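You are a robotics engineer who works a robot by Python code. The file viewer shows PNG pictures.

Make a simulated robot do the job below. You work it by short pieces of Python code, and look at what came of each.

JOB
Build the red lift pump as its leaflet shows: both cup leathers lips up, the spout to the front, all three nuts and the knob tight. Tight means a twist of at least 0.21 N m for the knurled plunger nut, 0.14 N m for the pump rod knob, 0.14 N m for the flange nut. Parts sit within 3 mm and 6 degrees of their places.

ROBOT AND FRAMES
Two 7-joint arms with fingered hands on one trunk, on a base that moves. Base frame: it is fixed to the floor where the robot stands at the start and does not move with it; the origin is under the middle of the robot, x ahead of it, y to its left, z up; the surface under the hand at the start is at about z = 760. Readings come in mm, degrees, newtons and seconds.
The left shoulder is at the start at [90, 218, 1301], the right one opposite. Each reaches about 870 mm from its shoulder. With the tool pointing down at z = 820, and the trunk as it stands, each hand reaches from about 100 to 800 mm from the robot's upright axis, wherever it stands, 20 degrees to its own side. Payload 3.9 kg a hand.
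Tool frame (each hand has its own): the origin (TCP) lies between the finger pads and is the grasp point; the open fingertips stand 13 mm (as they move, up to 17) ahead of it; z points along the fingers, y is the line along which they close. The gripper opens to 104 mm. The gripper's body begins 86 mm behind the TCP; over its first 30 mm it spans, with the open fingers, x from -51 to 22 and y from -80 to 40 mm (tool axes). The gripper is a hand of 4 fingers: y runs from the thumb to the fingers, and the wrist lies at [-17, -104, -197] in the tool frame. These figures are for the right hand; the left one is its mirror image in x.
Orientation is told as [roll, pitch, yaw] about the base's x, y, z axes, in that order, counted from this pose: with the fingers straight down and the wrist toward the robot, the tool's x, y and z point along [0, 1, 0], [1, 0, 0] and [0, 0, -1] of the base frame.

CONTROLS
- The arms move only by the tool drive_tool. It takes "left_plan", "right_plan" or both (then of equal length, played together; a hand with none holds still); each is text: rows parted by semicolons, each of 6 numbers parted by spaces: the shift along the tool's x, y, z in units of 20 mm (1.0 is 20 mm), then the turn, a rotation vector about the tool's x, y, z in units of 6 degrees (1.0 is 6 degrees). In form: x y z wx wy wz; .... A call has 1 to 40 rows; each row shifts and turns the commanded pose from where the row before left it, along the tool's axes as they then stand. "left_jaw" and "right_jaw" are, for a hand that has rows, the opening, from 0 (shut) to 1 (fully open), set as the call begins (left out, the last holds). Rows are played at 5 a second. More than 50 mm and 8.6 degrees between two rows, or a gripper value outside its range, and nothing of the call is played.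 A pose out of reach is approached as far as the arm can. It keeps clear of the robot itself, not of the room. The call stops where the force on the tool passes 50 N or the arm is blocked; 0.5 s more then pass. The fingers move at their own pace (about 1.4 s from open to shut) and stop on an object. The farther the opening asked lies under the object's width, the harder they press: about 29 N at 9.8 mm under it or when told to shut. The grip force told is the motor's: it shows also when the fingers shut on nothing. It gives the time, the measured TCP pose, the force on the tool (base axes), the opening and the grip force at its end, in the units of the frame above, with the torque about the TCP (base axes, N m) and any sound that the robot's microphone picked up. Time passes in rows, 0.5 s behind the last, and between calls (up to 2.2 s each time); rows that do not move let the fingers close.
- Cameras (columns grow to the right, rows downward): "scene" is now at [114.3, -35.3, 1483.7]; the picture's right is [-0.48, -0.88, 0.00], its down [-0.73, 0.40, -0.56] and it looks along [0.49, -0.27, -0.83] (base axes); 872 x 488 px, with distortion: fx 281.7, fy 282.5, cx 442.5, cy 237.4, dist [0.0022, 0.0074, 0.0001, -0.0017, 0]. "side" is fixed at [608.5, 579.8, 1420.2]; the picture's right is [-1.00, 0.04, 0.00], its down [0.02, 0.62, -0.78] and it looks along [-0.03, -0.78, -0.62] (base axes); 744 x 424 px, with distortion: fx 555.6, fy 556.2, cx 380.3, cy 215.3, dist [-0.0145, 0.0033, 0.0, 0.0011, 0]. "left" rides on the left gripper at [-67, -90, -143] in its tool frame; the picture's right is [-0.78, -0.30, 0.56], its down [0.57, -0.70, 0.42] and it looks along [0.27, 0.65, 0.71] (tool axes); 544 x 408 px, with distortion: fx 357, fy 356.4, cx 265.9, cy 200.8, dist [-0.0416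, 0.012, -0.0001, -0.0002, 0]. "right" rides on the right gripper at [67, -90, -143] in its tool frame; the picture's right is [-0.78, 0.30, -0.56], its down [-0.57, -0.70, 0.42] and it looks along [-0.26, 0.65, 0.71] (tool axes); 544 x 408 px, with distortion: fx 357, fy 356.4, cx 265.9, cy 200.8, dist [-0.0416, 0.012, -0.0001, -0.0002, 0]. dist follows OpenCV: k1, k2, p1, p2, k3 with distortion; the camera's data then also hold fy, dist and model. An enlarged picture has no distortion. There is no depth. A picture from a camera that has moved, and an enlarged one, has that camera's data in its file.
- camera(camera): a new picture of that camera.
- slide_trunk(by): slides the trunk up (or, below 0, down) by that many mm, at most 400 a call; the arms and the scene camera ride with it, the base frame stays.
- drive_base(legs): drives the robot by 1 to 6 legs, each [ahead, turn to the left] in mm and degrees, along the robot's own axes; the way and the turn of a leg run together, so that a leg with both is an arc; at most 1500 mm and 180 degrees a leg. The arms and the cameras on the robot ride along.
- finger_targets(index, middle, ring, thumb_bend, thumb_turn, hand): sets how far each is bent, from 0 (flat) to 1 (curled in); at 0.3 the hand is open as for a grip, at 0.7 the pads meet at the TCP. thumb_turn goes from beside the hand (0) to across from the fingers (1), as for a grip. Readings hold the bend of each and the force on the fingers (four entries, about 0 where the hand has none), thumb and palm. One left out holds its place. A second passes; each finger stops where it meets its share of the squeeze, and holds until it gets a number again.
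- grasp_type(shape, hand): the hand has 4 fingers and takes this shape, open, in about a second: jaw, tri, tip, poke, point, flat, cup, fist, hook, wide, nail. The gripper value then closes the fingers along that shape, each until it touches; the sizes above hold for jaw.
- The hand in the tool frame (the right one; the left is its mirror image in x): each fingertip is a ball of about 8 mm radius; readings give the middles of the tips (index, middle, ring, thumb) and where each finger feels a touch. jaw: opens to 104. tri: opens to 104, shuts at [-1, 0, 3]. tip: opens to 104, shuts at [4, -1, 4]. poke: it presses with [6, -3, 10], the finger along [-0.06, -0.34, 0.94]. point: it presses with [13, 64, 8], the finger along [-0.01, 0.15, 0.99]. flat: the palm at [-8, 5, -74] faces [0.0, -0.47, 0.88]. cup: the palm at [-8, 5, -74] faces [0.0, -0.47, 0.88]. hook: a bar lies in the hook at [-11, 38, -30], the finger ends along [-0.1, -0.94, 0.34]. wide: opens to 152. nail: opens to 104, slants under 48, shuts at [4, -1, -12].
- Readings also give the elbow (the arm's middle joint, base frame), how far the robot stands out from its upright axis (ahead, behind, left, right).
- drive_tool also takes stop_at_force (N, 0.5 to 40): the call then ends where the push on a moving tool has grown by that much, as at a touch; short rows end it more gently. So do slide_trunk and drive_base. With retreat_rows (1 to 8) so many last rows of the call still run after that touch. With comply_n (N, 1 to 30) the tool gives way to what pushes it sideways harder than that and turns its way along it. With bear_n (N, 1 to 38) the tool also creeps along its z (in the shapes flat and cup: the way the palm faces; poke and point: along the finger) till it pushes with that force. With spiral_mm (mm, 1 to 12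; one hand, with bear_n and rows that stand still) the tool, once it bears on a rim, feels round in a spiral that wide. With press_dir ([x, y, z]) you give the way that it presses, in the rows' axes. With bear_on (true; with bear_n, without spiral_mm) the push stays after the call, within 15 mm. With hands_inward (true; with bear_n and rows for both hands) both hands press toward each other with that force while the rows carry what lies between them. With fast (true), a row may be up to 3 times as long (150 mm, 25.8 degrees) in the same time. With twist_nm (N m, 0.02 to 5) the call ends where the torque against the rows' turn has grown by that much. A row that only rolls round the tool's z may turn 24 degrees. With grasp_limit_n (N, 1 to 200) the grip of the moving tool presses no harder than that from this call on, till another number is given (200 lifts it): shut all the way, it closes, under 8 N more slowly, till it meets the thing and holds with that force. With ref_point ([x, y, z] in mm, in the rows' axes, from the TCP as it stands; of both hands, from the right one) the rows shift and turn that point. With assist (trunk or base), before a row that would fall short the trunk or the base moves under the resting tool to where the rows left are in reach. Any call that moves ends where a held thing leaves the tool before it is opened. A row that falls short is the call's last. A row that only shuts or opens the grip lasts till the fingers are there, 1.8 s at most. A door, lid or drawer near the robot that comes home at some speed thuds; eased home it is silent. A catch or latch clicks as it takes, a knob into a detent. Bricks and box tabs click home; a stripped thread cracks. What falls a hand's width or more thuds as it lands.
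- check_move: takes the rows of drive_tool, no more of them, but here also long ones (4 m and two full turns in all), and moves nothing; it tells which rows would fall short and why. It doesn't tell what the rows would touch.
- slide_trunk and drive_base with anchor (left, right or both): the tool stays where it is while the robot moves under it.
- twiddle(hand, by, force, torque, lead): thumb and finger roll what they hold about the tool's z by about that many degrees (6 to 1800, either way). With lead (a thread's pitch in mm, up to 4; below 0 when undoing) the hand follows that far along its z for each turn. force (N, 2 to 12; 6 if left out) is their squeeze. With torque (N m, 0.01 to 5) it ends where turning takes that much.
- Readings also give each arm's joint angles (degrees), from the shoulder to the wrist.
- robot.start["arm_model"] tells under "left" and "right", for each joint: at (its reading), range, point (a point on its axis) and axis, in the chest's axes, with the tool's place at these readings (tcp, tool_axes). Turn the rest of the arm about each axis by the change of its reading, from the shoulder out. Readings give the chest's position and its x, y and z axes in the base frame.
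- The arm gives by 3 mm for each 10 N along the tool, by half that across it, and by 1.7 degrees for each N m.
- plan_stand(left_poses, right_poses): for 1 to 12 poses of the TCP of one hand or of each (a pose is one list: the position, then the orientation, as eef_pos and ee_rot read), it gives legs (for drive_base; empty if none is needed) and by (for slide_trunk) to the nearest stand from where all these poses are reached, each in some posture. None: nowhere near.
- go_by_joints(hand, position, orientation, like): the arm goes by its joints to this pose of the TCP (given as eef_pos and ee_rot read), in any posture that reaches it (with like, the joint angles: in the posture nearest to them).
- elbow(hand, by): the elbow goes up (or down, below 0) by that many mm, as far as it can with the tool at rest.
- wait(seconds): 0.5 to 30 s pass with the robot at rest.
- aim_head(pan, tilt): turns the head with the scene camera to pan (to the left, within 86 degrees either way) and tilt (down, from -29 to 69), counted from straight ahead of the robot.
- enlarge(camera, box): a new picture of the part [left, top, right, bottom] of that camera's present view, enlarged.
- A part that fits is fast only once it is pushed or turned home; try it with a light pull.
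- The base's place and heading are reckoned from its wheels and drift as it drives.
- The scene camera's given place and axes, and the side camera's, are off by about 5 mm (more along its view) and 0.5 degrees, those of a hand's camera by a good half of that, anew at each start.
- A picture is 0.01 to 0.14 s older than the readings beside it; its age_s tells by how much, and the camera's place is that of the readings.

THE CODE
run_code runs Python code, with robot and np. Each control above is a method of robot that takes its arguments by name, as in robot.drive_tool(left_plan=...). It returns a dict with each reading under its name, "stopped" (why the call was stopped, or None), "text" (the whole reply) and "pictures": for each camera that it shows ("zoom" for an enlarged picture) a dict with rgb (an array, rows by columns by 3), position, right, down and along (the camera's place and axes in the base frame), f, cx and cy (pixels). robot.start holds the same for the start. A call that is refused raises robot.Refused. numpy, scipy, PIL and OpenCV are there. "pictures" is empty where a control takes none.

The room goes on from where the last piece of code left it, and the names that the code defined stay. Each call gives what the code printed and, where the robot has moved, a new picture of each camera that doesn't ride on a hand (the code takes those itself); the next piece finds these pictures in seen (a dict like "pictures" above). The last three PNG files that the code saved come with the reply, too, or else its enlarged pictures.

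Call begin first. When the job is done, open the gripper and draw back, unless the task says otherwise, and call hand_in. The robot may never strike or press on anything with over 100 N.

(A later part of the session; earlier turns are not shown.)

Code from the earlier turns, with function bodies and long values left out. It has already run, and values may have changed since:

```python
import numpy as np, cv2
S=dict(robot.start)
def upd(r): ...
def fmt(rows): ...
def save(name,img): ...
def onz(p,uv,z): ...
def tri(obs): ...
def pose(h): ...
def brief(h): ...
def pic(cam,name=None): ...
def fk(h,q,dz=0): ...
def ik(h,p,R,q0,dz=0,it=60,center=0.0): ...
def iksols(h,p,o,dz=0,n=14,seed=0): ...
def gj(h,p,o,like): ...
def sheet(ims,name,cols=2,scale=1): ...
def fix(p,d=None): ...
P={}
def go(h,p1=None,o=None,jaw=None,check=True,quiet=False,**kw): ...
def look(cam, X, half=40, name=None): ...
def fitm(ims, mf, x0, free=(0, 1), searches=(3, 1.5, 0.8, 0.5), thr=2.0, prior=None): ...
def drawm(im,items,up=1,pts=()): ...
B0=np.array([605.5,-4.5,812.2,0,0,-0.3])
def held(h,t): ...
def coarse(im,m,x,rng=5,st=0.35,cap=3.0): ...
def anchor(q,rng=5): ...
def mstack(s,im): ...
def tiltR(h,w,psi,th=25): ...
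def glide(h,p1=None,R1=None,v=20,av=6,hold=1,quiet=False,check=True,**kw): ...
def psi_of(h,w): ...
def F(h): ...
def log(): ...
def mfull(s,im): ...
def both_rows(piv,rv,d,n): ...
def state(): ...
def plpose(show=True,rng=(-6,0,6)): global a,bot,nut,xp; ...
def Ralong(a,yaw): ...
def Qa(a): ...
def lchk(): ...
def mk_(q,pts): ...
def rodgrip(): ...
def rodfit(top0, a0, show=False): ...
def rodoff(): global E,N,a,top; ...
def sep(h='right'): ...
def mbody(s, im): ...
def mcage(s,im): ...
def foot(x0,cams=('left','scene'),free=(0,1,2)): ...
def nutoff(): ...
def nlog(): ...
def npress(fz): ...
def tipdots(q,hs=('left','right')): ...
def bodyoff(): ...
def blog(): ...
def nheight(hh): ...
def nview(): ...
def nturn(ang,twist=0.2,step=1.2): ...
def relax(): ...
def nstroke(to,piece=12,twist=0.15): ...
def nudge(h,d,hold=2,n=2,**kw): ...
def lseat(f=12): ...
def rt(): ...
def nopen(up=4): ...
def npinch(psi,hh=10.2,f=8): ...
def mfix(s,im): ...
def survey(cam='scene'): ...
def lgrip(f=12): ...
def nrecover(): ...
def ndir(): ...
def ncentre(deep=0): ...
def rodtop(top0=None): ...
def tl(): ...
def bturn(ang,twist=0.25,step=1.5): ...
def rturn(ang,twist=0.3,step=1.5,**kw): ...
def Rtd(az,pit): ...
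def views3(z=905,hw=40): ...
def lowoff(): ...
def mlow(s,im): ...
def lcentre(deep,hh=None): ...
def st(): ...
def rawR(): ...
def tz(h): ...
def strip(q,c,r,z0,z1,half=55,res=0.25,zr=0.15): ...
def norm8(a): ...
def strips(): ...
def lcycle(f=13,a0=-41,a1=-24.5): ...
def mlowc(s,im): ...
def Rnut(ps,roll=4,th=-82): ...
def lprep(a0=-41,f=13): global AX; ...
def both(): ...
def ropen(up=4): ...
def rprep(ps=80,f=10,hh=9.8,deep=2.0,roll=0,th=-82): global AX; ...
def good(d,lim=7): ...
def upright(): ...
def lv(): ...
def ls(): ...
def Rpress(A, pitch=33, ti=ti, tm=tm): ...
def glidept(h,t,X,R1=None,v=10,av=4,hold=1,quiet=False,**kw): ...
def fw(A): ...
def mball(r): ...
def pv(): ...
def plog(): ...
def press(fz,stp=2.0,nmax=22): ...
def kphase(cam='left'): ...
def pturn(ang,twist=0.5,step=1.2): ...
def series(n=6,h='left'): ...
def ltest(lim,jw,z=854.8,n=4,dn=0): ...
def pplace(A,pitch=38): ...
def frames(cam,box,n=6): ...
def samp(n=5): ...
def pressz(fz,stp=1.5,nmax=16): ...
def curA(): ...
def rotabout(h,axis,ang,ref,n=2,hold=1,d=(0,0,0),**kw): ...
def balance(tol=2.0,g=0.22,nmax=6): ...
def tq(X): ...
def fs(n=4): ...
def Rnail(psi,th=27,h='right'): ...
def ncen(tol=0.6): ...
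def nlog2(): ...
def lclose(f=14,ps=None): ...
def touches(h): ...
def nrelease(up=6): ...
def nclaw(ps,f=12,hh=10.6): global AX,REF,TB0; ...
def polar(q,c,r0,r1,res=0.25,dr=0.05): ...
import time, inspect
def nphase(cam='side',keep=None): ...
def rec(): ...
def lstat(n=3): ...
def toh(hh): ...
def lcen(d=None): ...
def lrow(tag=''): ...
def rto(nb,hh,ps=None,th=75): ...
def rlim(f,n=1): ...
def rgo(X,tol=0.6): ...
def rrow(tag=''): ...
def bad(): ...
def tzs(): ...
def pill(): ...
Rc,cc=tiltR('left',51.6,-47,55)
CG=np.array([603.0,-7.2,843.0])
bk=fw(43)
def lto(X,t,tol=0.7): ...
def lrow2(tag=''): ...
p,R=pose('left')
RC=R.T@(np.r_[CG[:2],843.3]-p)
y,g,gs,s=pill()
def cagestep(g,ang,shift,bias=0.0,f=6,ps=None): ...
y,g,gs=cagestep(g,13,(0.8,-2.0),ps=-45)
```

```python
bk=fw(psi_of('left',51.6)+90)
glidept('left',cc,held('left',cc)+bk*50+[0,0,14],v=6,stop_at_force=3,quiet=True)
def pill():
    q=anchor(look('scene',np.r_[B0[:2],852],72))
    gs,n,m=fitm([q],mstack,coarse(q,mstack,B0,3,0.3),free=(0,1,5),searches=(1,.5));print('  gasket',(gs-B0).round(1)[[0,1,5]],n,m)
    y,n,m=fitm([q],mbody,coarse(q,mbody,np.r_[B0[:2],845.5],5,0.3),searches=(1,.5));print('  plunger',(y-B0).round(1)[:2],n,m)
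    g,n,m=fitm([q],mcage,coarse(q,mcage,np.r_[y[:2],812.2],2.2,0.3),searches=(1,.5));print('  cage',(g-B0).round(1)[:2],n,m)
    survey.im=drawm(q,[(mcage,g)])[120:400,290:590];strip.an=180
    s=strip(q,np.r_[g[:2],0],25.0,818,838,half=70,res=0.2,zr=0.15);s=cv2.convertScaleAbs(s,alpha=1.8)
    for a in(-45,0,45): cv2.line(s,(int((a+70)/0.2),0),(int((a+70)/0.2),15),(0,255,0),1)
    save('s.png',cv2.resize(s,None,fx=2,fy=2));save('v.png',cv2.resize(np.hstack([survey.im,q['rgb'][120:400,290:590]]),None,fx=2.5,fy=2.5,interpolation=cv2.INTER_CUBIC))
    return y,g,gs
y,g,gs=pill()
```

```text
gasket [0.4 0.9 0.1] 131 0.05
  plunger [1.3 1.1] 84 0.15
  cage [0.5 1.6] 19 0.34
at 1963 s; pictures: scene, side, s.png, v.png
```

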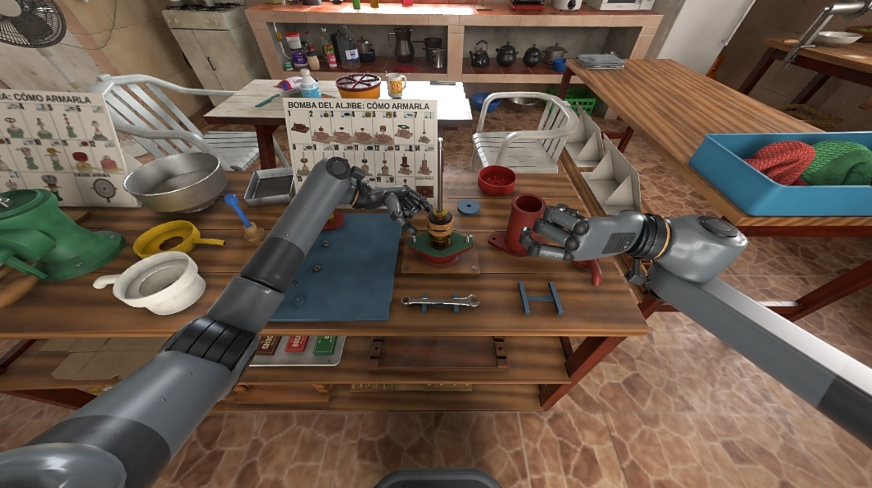

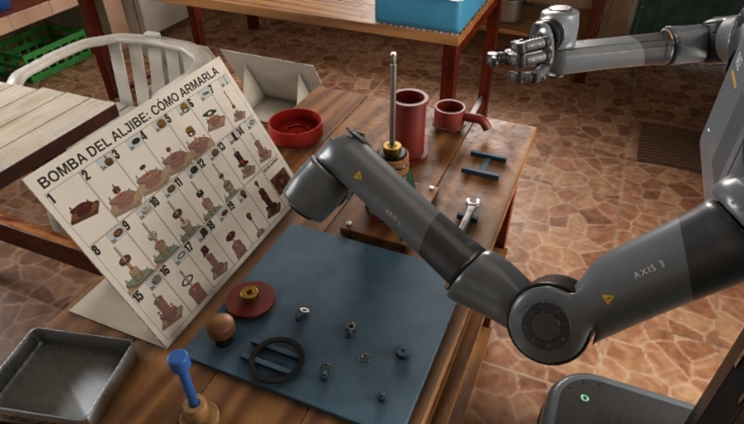

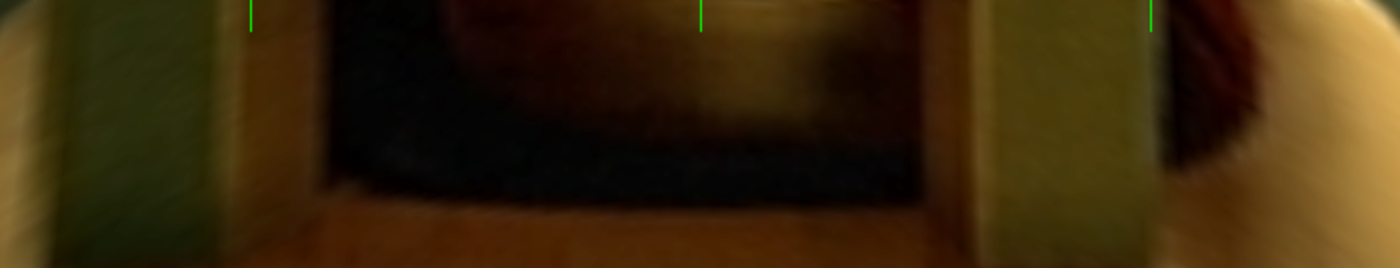

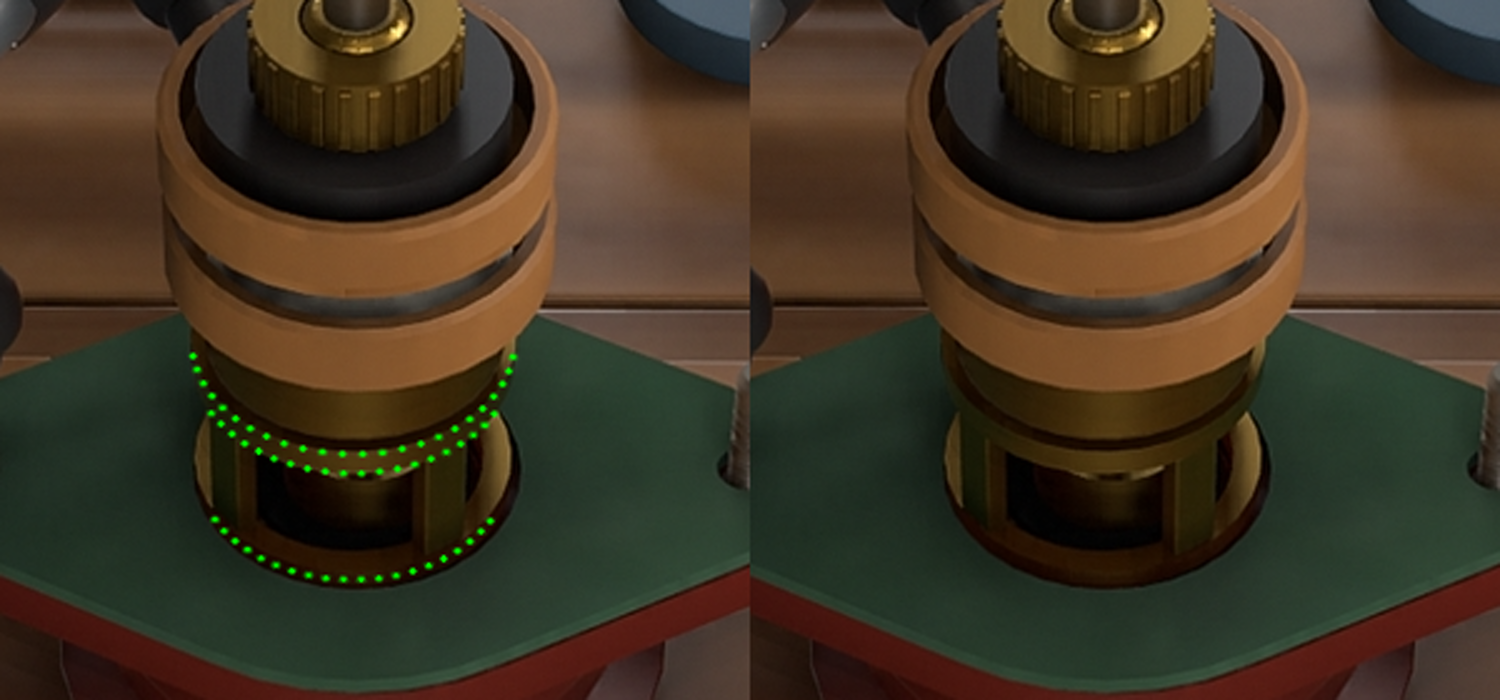

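```python
def cagestep(g,ang,shift,bias=0.0,f=5,ps=-45):
    bk=fw(ps+90);X=np.r_[np.array([605.4,-5.4])+(g-B0)[:2],843.2]
    glidept('left',cc,X+bk*25+[0,0,3],tiltR('left',51.6,ps,55)[0],v=6,av=3,stop_at_force=3,quiet=True)
    glidept('left',cc,X+bk*(3+bias),v=3,av=3,stop_at_force=3,quiet=True);lto(X+bk*(0.8+bias),cc);lrow2('open')
    go('left',jaw=0.3,check=False,quiet=True,hold=2,grasp_limit_n=f);lrow2('shut')
    p,R=pose('left');RC=R.T@(X-p)
    r=rotabout('left',[0,0,1],ang,RC,n=max(2,int(abs(ang)/2.5)),hold=1,d=(shift[0],shift[1],0),twist_nm=0.3);lrow2('turn')
    go('left',jaw=0.56,check=False,quiet=True,hold=2)
    bk=fw(psi_of('left',51.6)+90)
    glidept('left',cc,held('left',cc)+bk*50+[0,0,14],v=6,stop_at_force=3,quiet=True);tl()
    return pill()
g[0]+=0.7
y,g,gs=cagestep(g,11,(-0.8,-1.0),bias=2.0)
```

```text
open psi -44.9 c [608.5  -1.8 843.5] F [ 0.3  0.3 -1.3] Tz 0.0 ff [0.0, 0.0, 0.0, 0.0, 0.0, 0.0] w 61.0 []
   shut psi -45.1 c [607.6  -1.6 842.1] F [ 0.3 -0.8  0.2] Tz -0.05 ff [5.7, 0.0, 0.0, 0.0, 4.0, 0.0] w 46.0 [[21.4, -15.6, -1.8], [-15.8, 19.9, -2.0]]
   turn psi -34.1 c [607.5  -2.6 843.6] F [-0.5 -0.2  2.7] Tz -0.05 ff [4.6, 0.0, 0.0, 0.0, 4.8, 0.0] w 40.6 [[22.6, -12.3, 0.9], [-18.6, 17.1, -0.2]]
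   top [ 1.2  1.1 -0.1]
  gasket [0.4 0.9 0.1] 131 0.05
  plunger [1.2 1.1] 80 0.14
  cage [-0.9  1.3] 21 0.35
at 1978 s; pictures: scene, side, s.png, v.png
```

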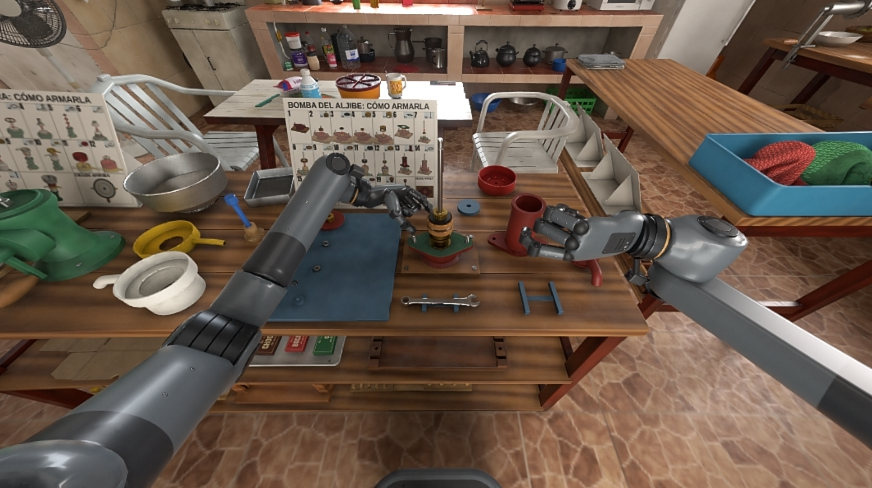

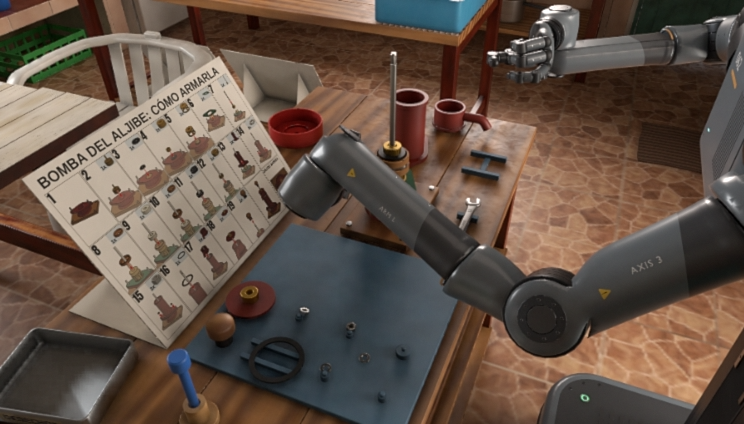

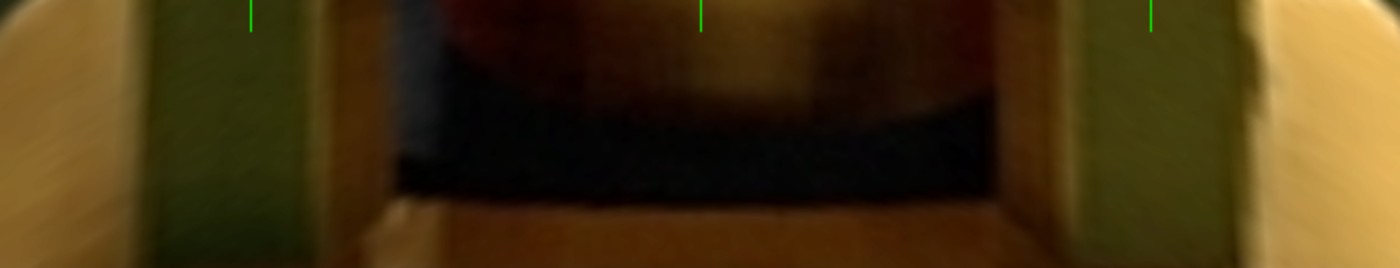

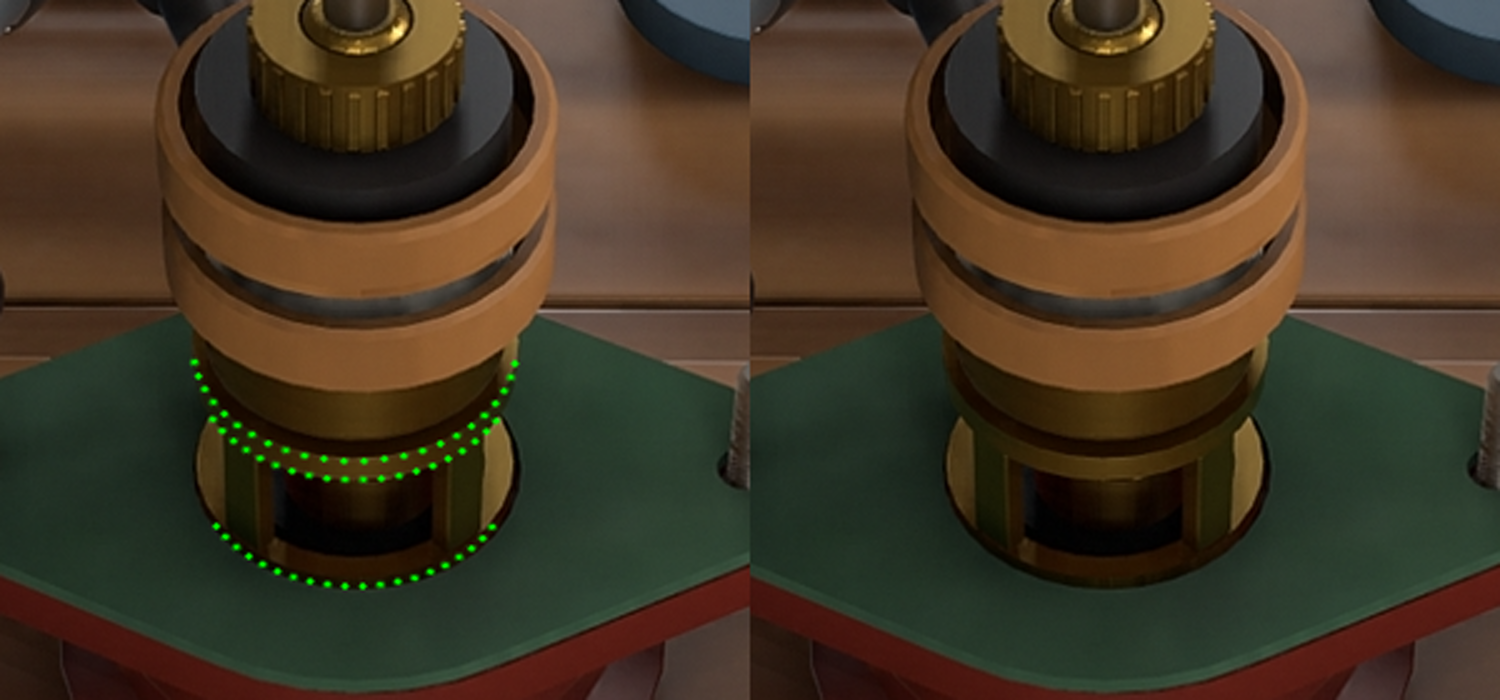

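```python
p,R=pose('left');glide('left',p+[10,50,70],v=15,quiet=True)
glide('left',[520,260,1000],tiltR('left',47.6,-30,45)[0],v=25,quiet=True);print(S['left_joint angles'])
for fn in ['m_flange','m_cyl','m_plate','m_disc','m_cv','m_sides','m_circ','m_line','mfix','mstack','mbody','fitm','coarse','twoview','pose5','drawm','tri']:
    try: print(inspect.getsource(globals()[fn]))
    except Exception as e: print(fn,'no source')
print({k:(np.round(v,1).tolist() if isinstance(v,np.ndarray) else v) for k,v in P.items()})
C0=np.array([644.4,-210.3,830])
sheet([look('scene',C0,100)['rgb'],look('side',C0,100)['rgb']],'v.png',2,1)
```

```text
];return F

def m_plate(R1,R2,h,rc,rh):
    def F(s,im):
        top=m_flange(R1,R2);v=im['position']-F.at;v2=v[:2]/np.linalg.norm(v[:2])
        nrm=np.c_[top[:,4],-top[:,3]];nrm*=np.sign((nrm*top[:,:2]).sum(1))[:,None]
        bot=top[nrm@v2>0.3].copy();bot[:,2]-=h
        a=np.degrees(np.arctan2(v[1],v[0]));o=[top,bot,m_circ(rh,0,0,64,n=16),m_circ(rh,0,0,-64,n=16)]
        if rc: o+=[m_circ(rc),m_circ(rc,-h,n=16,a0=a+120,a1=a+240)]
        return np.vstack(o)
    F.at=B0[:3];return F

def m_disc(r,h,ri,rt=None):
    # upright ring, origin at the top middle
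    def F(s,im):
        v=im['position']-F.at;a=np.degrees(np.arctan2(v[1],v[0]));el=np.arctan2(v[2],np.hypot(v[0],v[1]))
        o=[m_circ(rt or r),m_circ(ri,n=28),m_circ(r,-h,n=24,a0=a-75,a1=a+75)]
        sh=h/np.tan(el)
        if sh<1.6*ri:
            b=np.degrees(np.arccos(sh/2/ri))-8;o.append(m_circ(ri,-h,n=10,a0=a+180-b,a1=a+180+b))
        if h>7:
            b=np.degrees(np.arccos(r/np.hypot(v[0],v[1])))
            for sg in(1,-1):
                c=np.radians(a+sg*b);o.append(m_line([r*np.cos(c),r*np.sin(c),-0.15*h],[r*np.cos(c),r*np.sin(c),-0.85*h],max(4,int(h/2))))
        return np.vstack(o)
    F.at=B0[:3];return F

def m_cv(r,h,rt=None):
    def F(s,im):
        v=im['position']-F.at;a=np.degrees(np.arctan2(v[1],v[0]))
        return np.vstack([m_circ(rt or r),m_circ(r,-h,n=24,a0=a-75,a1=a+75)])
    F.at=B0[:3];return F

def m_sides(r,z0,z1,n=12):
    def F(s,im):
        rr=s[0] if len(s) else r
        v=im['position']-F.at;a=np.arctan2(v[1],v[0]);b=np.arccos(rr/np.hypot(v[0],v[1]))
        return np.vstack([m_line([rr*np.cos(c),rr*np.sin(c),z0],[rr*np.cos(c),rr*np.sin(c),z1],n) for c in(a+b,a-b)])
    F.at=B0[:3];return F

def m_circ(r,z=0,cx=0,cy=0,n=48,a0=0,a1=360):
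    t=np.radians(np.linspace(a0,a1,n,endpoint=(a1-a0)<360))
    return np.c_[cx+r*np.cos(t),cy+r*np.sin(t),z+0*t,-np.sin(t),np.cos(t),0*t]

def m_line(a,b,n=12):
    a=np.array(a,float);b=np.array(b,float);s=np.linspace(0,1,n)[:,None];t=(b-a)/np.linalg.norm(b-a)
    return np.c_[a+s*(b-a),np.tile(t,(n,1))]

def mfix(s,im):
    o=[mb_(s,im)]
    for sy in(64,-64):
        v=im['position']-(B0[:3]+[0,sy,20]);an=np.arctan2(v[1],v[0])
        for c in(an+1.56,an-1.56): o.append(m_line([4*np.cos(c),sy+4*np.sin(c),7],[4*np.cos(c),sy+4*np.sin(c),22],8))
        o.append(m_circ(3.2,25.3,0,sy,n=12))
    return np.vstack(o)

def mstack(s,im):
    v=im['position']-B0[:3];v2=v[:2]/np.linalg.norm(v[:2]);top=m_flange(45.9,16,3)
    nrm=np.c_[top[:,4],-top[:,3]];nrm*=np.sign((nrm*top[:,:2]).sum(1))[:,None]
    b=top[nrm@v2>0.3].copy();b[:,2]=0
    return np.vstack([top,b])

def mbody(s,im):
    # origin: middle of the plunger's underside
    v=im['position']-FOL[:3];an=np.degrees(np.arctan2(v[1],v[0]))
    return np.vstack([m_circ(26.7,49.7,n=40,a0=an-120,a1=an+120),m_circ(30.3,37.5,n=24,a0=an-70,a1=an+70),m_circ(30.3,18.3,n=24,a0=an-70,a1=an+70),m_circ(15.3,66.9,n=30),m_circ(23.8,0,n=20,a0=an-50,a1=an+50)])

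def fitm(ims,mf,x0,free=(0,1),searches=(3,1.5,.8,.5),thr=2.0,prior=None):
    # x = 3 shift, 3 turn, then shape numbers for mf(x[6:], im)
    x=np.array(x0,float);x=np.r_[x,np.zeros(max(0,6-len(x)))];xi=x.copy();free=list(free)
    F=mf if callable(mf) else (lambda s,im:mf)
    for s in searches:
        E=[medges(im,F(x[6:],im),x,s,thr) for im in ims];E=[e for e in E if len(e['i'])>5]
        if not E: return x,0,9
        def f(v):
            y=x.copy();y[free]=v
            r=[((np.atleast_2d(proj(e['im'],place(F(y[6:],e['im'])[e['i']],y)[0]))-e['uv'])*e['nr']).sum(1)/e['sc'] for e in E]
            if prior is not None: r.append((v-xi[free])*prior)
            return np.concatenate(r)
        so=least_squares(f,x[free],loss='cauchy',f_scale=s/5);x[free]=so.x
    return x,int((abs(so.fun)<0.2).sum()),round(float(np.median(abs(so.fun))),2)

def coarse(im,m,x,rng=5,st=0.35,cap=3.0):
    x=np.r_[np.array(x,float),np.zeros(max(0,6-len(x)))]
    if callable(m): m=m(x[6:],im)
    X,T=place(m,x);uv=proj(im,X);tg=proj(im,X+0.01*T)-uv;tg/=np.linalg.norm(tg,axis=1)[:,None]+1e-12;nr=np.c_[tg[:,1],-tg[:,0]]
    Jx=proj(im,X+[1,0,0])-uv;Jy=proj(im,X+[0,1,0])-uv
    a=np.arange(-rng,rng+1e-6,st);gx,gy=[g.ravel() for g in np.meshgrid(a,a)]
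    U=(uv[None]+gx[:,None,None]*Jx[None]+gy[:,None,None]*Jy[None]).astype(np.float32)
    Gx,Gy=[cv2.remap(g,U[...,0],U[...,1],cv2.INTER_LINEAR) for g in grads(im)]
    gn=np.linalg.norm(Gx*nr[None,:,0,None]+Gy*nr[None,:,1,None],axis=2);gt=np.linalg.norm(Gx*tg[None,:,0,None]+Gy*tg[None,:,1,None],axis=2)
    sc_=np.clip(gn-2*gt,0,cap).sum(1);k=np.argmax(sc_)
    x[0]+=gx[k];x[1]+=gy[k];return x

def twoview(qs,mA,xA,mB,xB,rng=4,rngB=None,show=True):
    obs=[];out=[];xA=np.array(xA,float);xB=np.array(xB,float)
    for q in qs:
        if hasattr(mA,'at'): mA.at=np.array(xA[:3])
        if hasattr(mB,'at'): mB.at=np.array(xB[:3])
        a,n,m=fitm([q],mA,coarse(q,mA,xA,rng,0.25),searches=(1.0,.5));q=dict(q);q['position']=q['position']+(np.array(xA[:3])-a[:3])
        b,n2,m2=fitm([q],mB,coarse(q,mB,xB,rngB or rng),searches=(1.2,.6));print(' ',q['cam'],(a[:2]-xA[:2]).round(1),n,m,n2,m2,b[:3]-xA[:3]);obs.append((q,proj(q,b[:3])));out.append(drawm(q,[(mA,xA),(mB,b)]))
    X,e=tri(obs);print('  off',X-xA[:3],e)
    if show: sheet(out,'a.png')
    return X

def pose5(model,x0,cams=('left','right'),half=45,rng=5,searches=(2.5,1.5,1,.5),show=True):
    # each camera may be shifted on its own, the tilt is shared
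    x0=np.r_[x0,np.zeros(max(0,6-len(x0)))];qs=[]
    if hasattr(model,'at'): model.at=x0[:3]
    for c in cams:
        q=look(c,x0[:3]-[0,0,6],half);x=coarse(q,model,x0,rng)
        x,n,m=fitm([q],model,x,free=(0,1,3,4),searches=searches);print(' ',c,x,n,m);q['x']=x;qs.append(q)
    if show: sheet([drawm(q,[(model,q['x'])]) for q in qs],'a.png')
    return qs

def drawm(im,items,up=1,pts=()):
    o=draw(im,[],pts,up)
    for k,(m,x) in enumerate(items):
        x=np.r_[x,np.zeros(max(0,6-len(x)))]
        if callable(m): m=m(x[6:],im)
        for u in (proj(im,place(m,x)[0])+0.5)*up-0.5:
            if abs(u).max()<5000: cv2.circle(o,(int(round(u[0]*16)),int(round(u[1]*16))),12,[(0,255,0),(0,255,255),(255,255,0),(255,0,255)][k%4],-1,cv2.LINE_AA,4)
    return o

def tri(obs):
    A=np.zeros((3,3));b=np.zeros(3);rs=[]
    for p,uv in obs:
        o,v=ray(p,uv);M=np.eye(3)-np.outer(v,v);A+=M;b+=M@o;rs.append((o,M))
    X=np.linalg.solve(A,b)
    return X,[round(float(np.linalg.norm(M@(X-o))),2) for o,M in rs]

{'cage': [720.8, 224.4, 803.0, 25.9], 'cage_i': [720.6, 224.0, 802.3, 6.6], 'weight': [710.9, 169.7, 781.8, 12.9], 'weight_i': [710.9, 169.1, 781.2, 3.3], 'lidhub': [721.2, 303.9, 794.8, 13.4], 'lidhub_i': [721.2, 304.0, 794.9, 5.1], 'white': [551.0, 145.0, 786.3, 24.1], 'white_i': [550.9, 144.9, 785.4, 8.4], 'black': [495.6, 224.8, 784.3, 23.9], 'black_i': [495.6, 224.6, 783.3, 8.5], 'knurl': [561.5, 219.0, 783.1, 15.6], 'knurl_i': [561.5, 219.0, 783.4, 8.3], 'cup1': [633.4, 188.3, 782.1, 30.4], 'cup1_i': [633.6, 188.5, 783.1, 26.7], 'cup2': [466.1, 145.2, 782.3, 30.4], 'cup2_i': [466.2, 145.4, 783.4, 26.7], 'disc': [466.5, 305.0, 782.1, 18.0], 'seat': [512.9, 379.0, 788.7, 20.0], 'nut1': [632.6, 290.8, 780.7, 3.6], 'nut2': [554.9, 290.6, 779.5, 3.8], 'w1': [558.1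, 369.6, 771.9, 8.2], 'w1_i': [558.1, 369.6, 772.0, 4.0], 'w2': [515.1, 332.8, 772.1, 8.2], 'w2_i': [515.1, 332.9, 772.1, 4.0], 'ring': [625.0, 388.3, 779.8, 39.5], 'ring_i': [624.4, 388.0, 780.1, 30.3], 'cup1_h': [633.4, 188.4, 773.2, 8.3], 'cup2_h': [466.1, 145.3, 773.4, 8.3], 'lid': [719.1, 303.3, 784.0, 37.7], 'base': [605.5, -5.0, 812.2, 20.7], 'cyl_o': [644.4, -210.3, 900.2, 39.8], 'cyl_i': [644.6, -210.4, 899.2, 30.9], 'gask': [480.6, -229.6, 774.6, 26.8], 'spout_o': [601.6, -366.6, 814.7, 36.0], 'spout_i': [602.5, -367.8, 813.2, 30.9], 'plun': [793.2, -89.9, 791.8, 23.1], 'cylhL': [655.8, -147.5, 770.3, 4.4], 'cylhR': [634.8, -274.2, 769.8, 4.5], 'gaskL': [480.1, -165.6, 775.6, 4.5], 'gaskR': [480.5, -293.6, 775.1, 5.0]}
at 1983 s; pictures: scene, side, v.png
```

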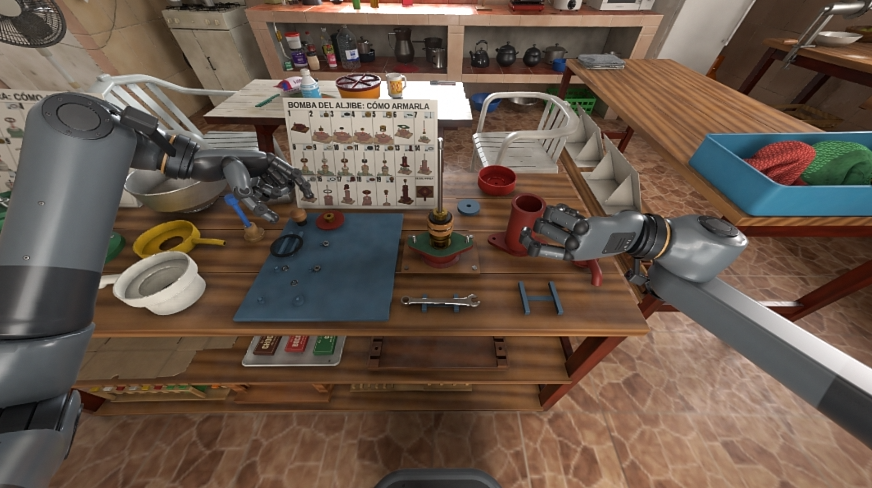

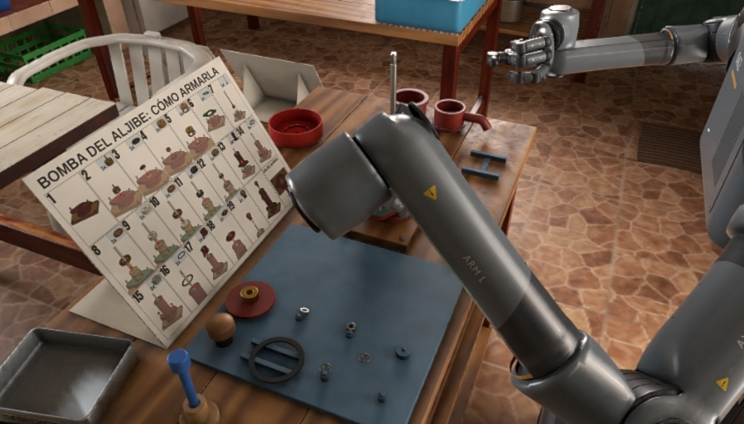

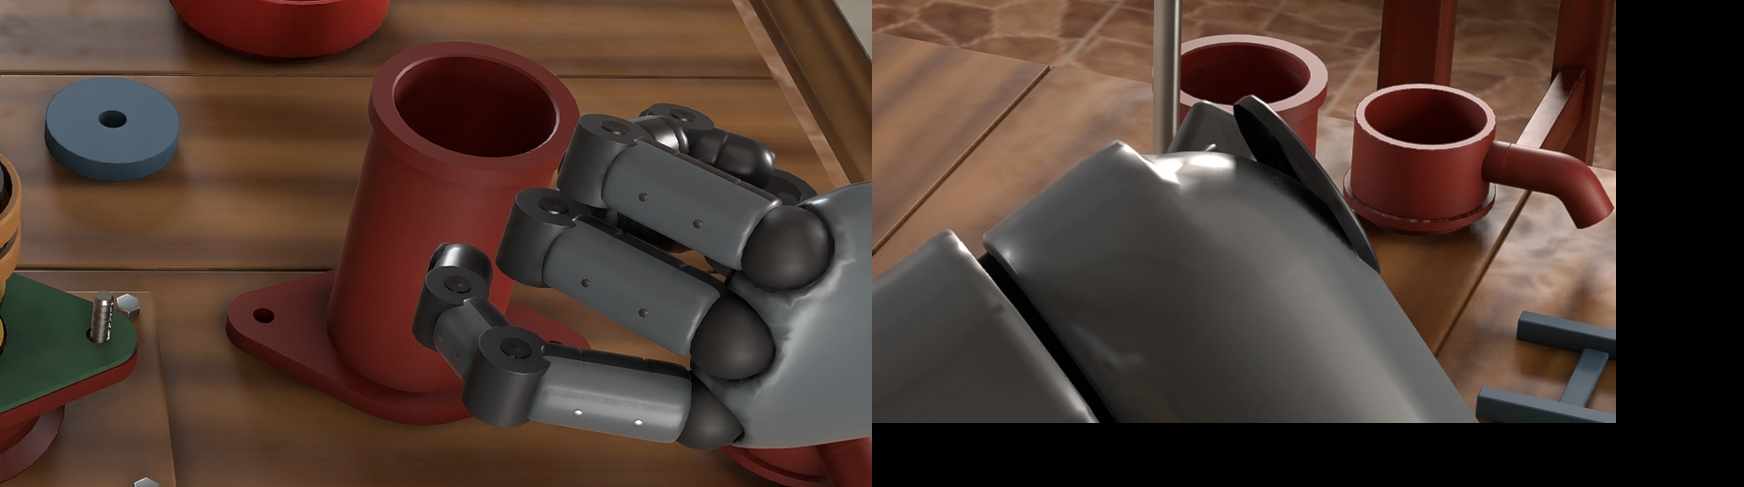

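```python
def Rside(az,th=90,h='right'):
    # thumb up, fingers along azimuth az, th from the vertical
    a,b=np.radians(az),np.radians(th);z=np.array([np.cos(a)*np.sin(b),np.sin(a)*np.sin(b),-np.cos(b)])
    y=np.array([np.sin(a),-np.cos(a),0])*(1 if h=='right' else -1);return np.c_[np.cross(y,z),y,z]
tc=np.array([0,-3,-18.])
for dz in(0,120):
  for az in(35,50,65,80):
    out=[];q=np.array([10,0,0,100,50,-30,60.])
    for nm,X,a in(('pick',[644,-210,866],az-9),('up',[644,-210,1215],az-9),('over',[605,-4.5,1215],az),('down',[605,-4.5,921],az)):
        R=Rside(a);p=np.array(X)-R@tc
        if nm=='pick':
            s=iksols('right',p,R,dz,n=10);s=[k for k in s if abs(k[0][6])<130];q=s[0][0] if s else q
        q,e,m,pts=ik('right',p,R,q,dz,center=0.3);out.append('%s %s e%.0f m%.0f elb%s wr%s'%(nm,q.round().astype(int).tolist(),e,m,pts[3].round().astype(int).tolist(),pts[5].round().astype(int).tolist()))
    print('dz',dz,'az',az);print('   '+'\n   '.join(out))
save('r.png',look('scene',C0,100)['rgb'][::2,::2])
```

```text
dz 0 az 35
   pick [6, 32, -20, 109, 136, 41, -17] e0 m28 elb[131, -366, 867] wr[439, -197, 849]
   up [37, -7, 21, 124, 164, 65, -101] e39 m0 elb[267, -179, 895] wr[445, -199, 1196]
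   over [40, -2, -11, 123, 156, 75, -74] e0 m8 elb[282, -180, 909] wr[401, -24, 1198]
   down [12, 13, -33, 114, 132, 50, -33] e0 m30 elb[158, -269, 838] wr[401, -24, 904]
dz 0 az 50
   pick [19, 58, -40, 109, 138, 39, 10] e0 m26 elb[177, -450, 963] wr[443, -251, 849]
   up [105, 95, -86, 125, 164, 46, 0] e173 m0 elb[176, -473, 1241] wr[446, -254, 1207]
   over [34, -21, 4, 123, 164, 64, -105] e60 m0 elb[239, -110, 898] wr[420, -76, 1194]
   down [25, 36, -42, 115, 149, 46, -19] e0 m15 elb[216, -366, 902] wr[413, -76, 904]
dz 0 az 65
   pick [34, 67, -64, 85, -92, -32, -103] e0 m59 elb[209, -463, 1017] wr[460, -301, 849]
   up [91, 98, -93, 112, -32, -15, -133] e0 m32 elb[168, -484, 1215] wr[460, -301, 1198]
   over [110, 75, -107, 120, -12, -36, -144] e0 m24 elb[263, -417, 1257] wr[438, -124, 1198]
   down [57, 55, -89, 99, -58, -44, -134] e0 m38 elb[296, -406, 1039] wr[438, -124, 904]
dz 0 az 80
   pick [53, 69, -86, 77, -114, -38, -70] e0 m50 elb[251, -455, 1069] wr[490, -346, 849]
   up [124, 94, -118, 101, -142, -12, -14] e0 m22 elb[173, -464, 1263] wr[490, -346, 1198]
   over [63, 66, -41, 104, -112, 19, -69] e0 m40 elb[284, -435, 1115] wr[474, -163, 1198]
   down [50, 56, -72, 91, -99, -21, -99] e0 m53 elb[278, -417, 1023] wr[474, -163, 904]
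dz 120 az 35
   pick [3, 15, -18, 90, 101, 29, 5] e0 m38 elb[115, -289, 953] wr[439, -197, 849]
   up [18, 22, 3, 124, 164, 56, -65] e40 m0 elb[193, -325, 988] wr[444, -201, 1195]
   over [25, 7, -21, 124, 151, 64, -60] e0 m13 elb[223, -233, 982] wr[401, -24, 1198]
   down [7, 9, -36, 97, 110, 42, -11] e0 m32 elb[133, -249, 950] wr[401, -24, 904]
dz 120 az 50
   pick [27, 47, -66, 67, -83, -46, -117] e0 m55 elb[212, -404, 1051] wr[443, -251, 849]
   up [70, 89, -88, 119, -27, -46, -146] e0 m25 elb[203, -483, 1287] wr[443, -251, 1198]
   over [94, 62, -106, 122, -15, -66, -148] e0 m22 elb[318, -388, 1314] wr[413, -76, 1198]
   down [40, 37, -83, 81, -62, -56, -140] e0 m32 elb[269, -350, 1053] wr[413, -76, 904]
dz 120 az 65
   pick [10, 35, -35, 82, 61, 19, 67] e0 m58 elb[148, -374, 996] wr[460, -301, 849]
   up [16, 21, 0, 121, 28, -44, 91] e0 m23 elb[186, -318, 982] wr[460, -301, 1198]
   over [20, 8, -24, 120, 2, -45, 105] e0 m24 elb[202, -242, 972] wr[438, -123, 1198]
   down [1, 3, -26, 93, 29, -3, 65] e0 m26 elb[105, -226, 944] wr[438, -123, 904]
dz 120 az 80
   pick [26, 47, -62, 71, 51, 35, 96] e0 m69 elb[209, -407, 1051] wr[490, -346, 849]
   up [17, 40, 0, 116, 64, -35, 79] e0 m28 elb[184, -402, 1032] wr[490, -346, 1198]
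   over [24, 19, -20, 120, 34, -41, 92] e0 m24 elb[224, -298, 994] wr[474, -163, 1198]
   down [20, 32, -48, 92, 59, 9, 67] e0 m52 elb[192, -351, 1000] wr[474, -163, 904]
at 1983 s; pictures: r.png
```

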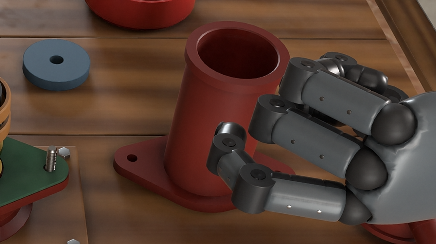

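```python
tc=np.array([0,-1,-10.])
for az in(95,105,115):
    q=np.array([25,20,-10,90,70,-60,50.])
    for nm,X,a,dz in(('pre',np.r_[np.array([644,-210])-fw(az-9)[:2]*95,892],az-9,0),('pick',[644,-210,868],az-9,0),('over',[605,-4.5,1215],az,345),('cups',[605,-4.5,1005],az,135),('down',[605,-4.5,923],az,135),('down',[605,-4.5,923],az,55)):
        R=Rside(a,76);p=np.array(X)-R@tc
        q,e,m,pts=ik('right',p,R,q,dz);print(az,nm,q.round().astype(int).tolist(),'e%.0f m%.0f'%(e,m),'elb',pts[3].round(),'wr',pts[5].round())
q0=np.array(S['right_joint angles']);R1=Rside(96,76);p1=np.array([560,-200,1030.])
q1,e,m,pts=ik('right',p1,R1,[25,20,-10,90,70,-60,50.]);print(q0,q1.round(),e,m)
for s in np.linspace(0,1,7):
    P_,Rt_,pts,axs=fk('right',q0+(q1-q0)*s);print(round(s,2),P_.round(),'cam',(P_+Rt_@[67,-90,-143]).round(),'wrist',pts[5].round(),'elbow',pts[3].round())
save('r.png',look('scene',[500,-480,850],260)['rgb'])
```

```text
95 pre [17, 33, 14, 84, 96, -65, 18] e0 m50 elb [ 184. -380.  895.] wr [ 521. -482.  921.]
95 pick [15, 26, 5, 91, 88, -55, 22] e0 m49 elb [ 178. -348.  872.] wr [ 528. -387.  897.]
95 over [15, 16, -15, 101, 70, -45, 35] e0 m39 elb [ 181. -290. 1196.] wr [ 518. -198. 1244.]
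95 cups [15, 16, -15, 101, 70, -45, 35] e0 m39 elb [ 181. -290.  986.] wr [ 518. -198. 1034.]
95 down [15, 14, -16, 89, 80, -42, 18] e0 m37 elb [ 177. -281.  982.] wr [ 518. -198.  952.]
95 down [16, 18, -17, 101, 72, -44, 35] e0 m41 elb [ 183. -299.  909.] wr [ 518. -198.  952.]
105 pre [29, 35, 12, 66, 101, -77, 8] e0 m38 elb [ 239. -379.  929.] wr [ 570. -499.  921.]
105 pick [22, 28, 6, 80, 96, -66, 14] e0 m49 elb [ 212. -351.  890.] wr [ 560. -405.  897.]
105 over [21, 17, -12, 93, 83, -56, 24] e0 m40 elb [ 211. -290. 1209.] wr [ 553. -210. 1244.]
105 cups [21, 17, -12, 93, 83, -56, 24] e0 m40 elb [ 211. -290.  999.] wr [ 553. -210. 1034.]
105 down [21, 13, -12, 80, 89, -55, 9] e0 m36 elb [ 209. -274.  994.] wr [ 553. -210.  952.]
105 down [21, 17, -13, 93, 84, -55, 24] e0 m40 elb [ 212. -293.  920.] wr [ 553. -210.  952.]
115 pre [49, 37, 8, 34, 101, -90, -7] e0 m25 elb [ 310. -363. 1000.] wr [ 622. -508.  921.]
115 pick [30, 29, 5, 67, 101, -77, 6] e0 m38 elb [ 250. -350.  916.] wr [ 596. -416.  897.]
115 over [28, 17, -10, 83, 92, -66, 16] e0 m40 elb [ 244. -286. 1228.] wr [ 589. -216. 1244.]
115 cups [28, 17, -10, 83, 92, -66, 16] e0 m40 elb [ 244. -286. 1018.] wr [ 589. -216. 1034.]
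115 down [29, 13, -10, 68, 94, -66, 1] e0 m36 elb [ 246. -268. 1016.] wr [ 589. -216.  952.]
115 down [28, 17, -11, 83, 92, -65, 15] e0 m40 elb [ 244. -287.  938.] wr [ 589. -216.  952.]
[ -6.1  69.8  -9.6 118.4 -18.8  50.9   4.8] [ 14.  33.  16. 114.  93. -72.  43.] 0.00031601260084270356 29.582159384301917
0.0 [ 472. -150. 1020.] cam [ 412. -307.  950.] wrist [ 398. -361. 1034.] elbow [  79. -493. 1006.]
0.17 [ 559. -213. 1089.] cam [ 436. -304.  991.] wrist [ 415. -380. 1053.] elbow [  90. -481.  981.]
0.33 [ 617. -286. 1107.] cam [ 453. -307. 1030.] wrist [ 429. -399. 1064.] elbow [ 103. -466.  957.]
0.5 [ 647. -326. 1080.] cam [ 466. -315. 1065.] wrist [ 442. -412. 1067.] elbow [ 118. -448.  936.]
0.67 [ 650. -314. 1040.] cam [ 476. -324. 1092.] wrist [ 454. -418. 1065.] elbow [ 135. -428.  917.]
0.83 [ 622. -261. 1019.] cam [ 483. -330. 1113.] wrist [ 466. -415. 1062.] elbow [ 152. -406.  902.]
1.0 [ 560. -200. 1030.] cam [ 483. -331. 1130.] wrist [ 476. -405. 1061.] elbow [ 169. -382.  889.]
at 1983 s; pictures: r.png
```

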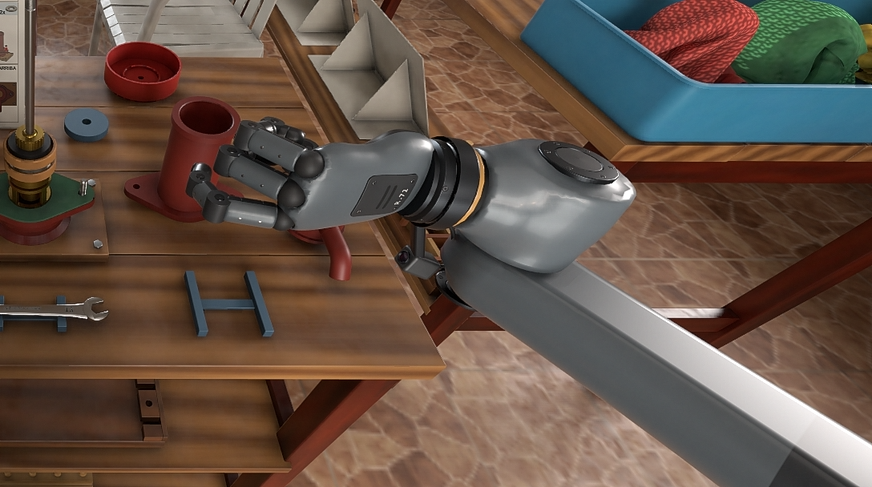

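```python
a=pic('scene');b=pic('side')
def grid(im,step=50):
    o=im.copy()
    for x in range(0,o.shape[1],step): cv2.line(o,(x,0),(x,6),(0,255,0),1)
    return o
for z in(760,850,950,1050): print(z,onz(fix(a),np.array([690,188.]),z).round(),onz(fix(a),np.array([725,222.]),z).round())
save('a.png',cv2.resize(a['rgb'][100:350,600:872],None,fx=3,fy=3));save('b.png',cv2.resize(b['rgb'][0:200,400:744],None,fx=3,fy=3))
```

```text
760 [ 904. -838.  760.] [ 738. -836.  760.]
850 [ 780. -703.  850.] [ 641. -702.  850.]
950 [ 642. -553.  950.] [ 532. -552.  950.]
1050 [ 504. -403. 1050.] [ 424. -403. 1050.]
at 1983 s; pictures: a.png, b.png
```

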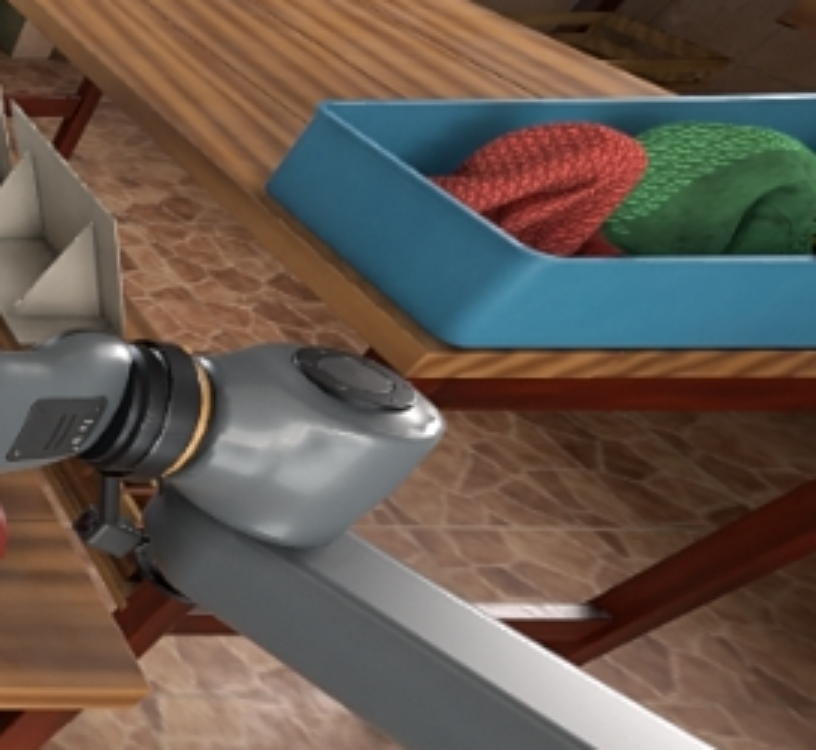

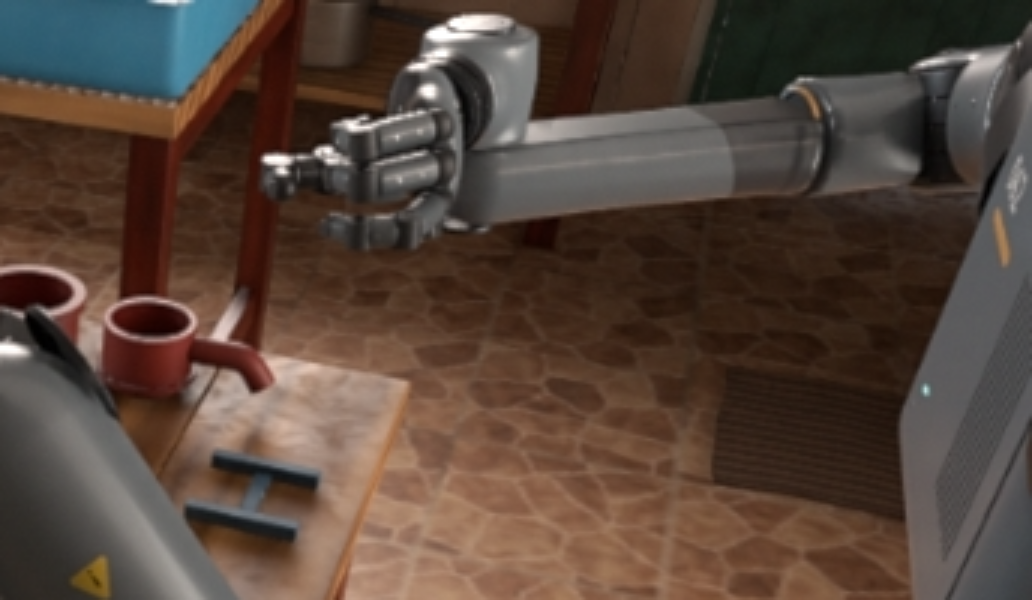

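```python
X,e=tri([(fix(a),np.array([600+428/3,100+352/3])),(fix(b),np.array([400+176/3,108/3]))]);print(X.round(),e)
assert X[1]<-620
gj('right',p1,R1,q1);brief('right');print(S['right_joint angles'])
upd(robot.grasp_type(shape='jaw',hand='right'))
glide('right',[560,-330,1000],R1,v=25);print(S['right_fingertips'])
# left low and back, out of the side camera's view
Rl=tiltR('left',47.6,0,70)[0];pl=np.array([470,120,900.])
q,e,m,pts=ik('left',pl,Rl,S['left_joint angles']);print(q.round(),e,m,pts.round())
save('r.png',look('scene',C0,100)['rgb'])
```

```text
[ 712. -836.  802.] [0.63, 0.63]
right p [ 560.5 -199.6 1031.6] rpy [76.  -0.1  6. ] F [ 0.  -0.5 -0.8] T [ 0.03  0.   -0.03] w 46.2 gf 0.1 ff [0.1, 0.0, 0.1, 0.1, 0.1, 0.0] stop: None
[12.4, 74.4, -4.3, 111.3, 133.6, -39.7, 26.9]
right p [ 560.3 -331.1  998. ] rpy [76.   0.3  5.9] F [0.3 0.9 0. ] T [ 0.01 -0.01 -0.02] w 96.8 gf 0.2 ff [0.0, 0.1, 0.0, 0.0, 0.1, 0.0] stop: None
[[11.4, 58.5, 2.9], [-11.3, 59.0, 4.4], [-35.2, 60.4, 0.1], [-0.1, -59.2, 1.2]]
[-13.  27.  -2. 137.  63. -57.  54.] 0.012369187586727266 6.833659269168635 [[  71.  154. 1113.]
 [  66.  224. 1114.]
 [  47.  262. 1039.]
 [  31.  354.  857.]
 [ 138.  331.  886.]
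 [ 362.  303.  968.]
 [ 395.  264.  948.]]
at 1990 s; pictures: scene, side, r.png
```

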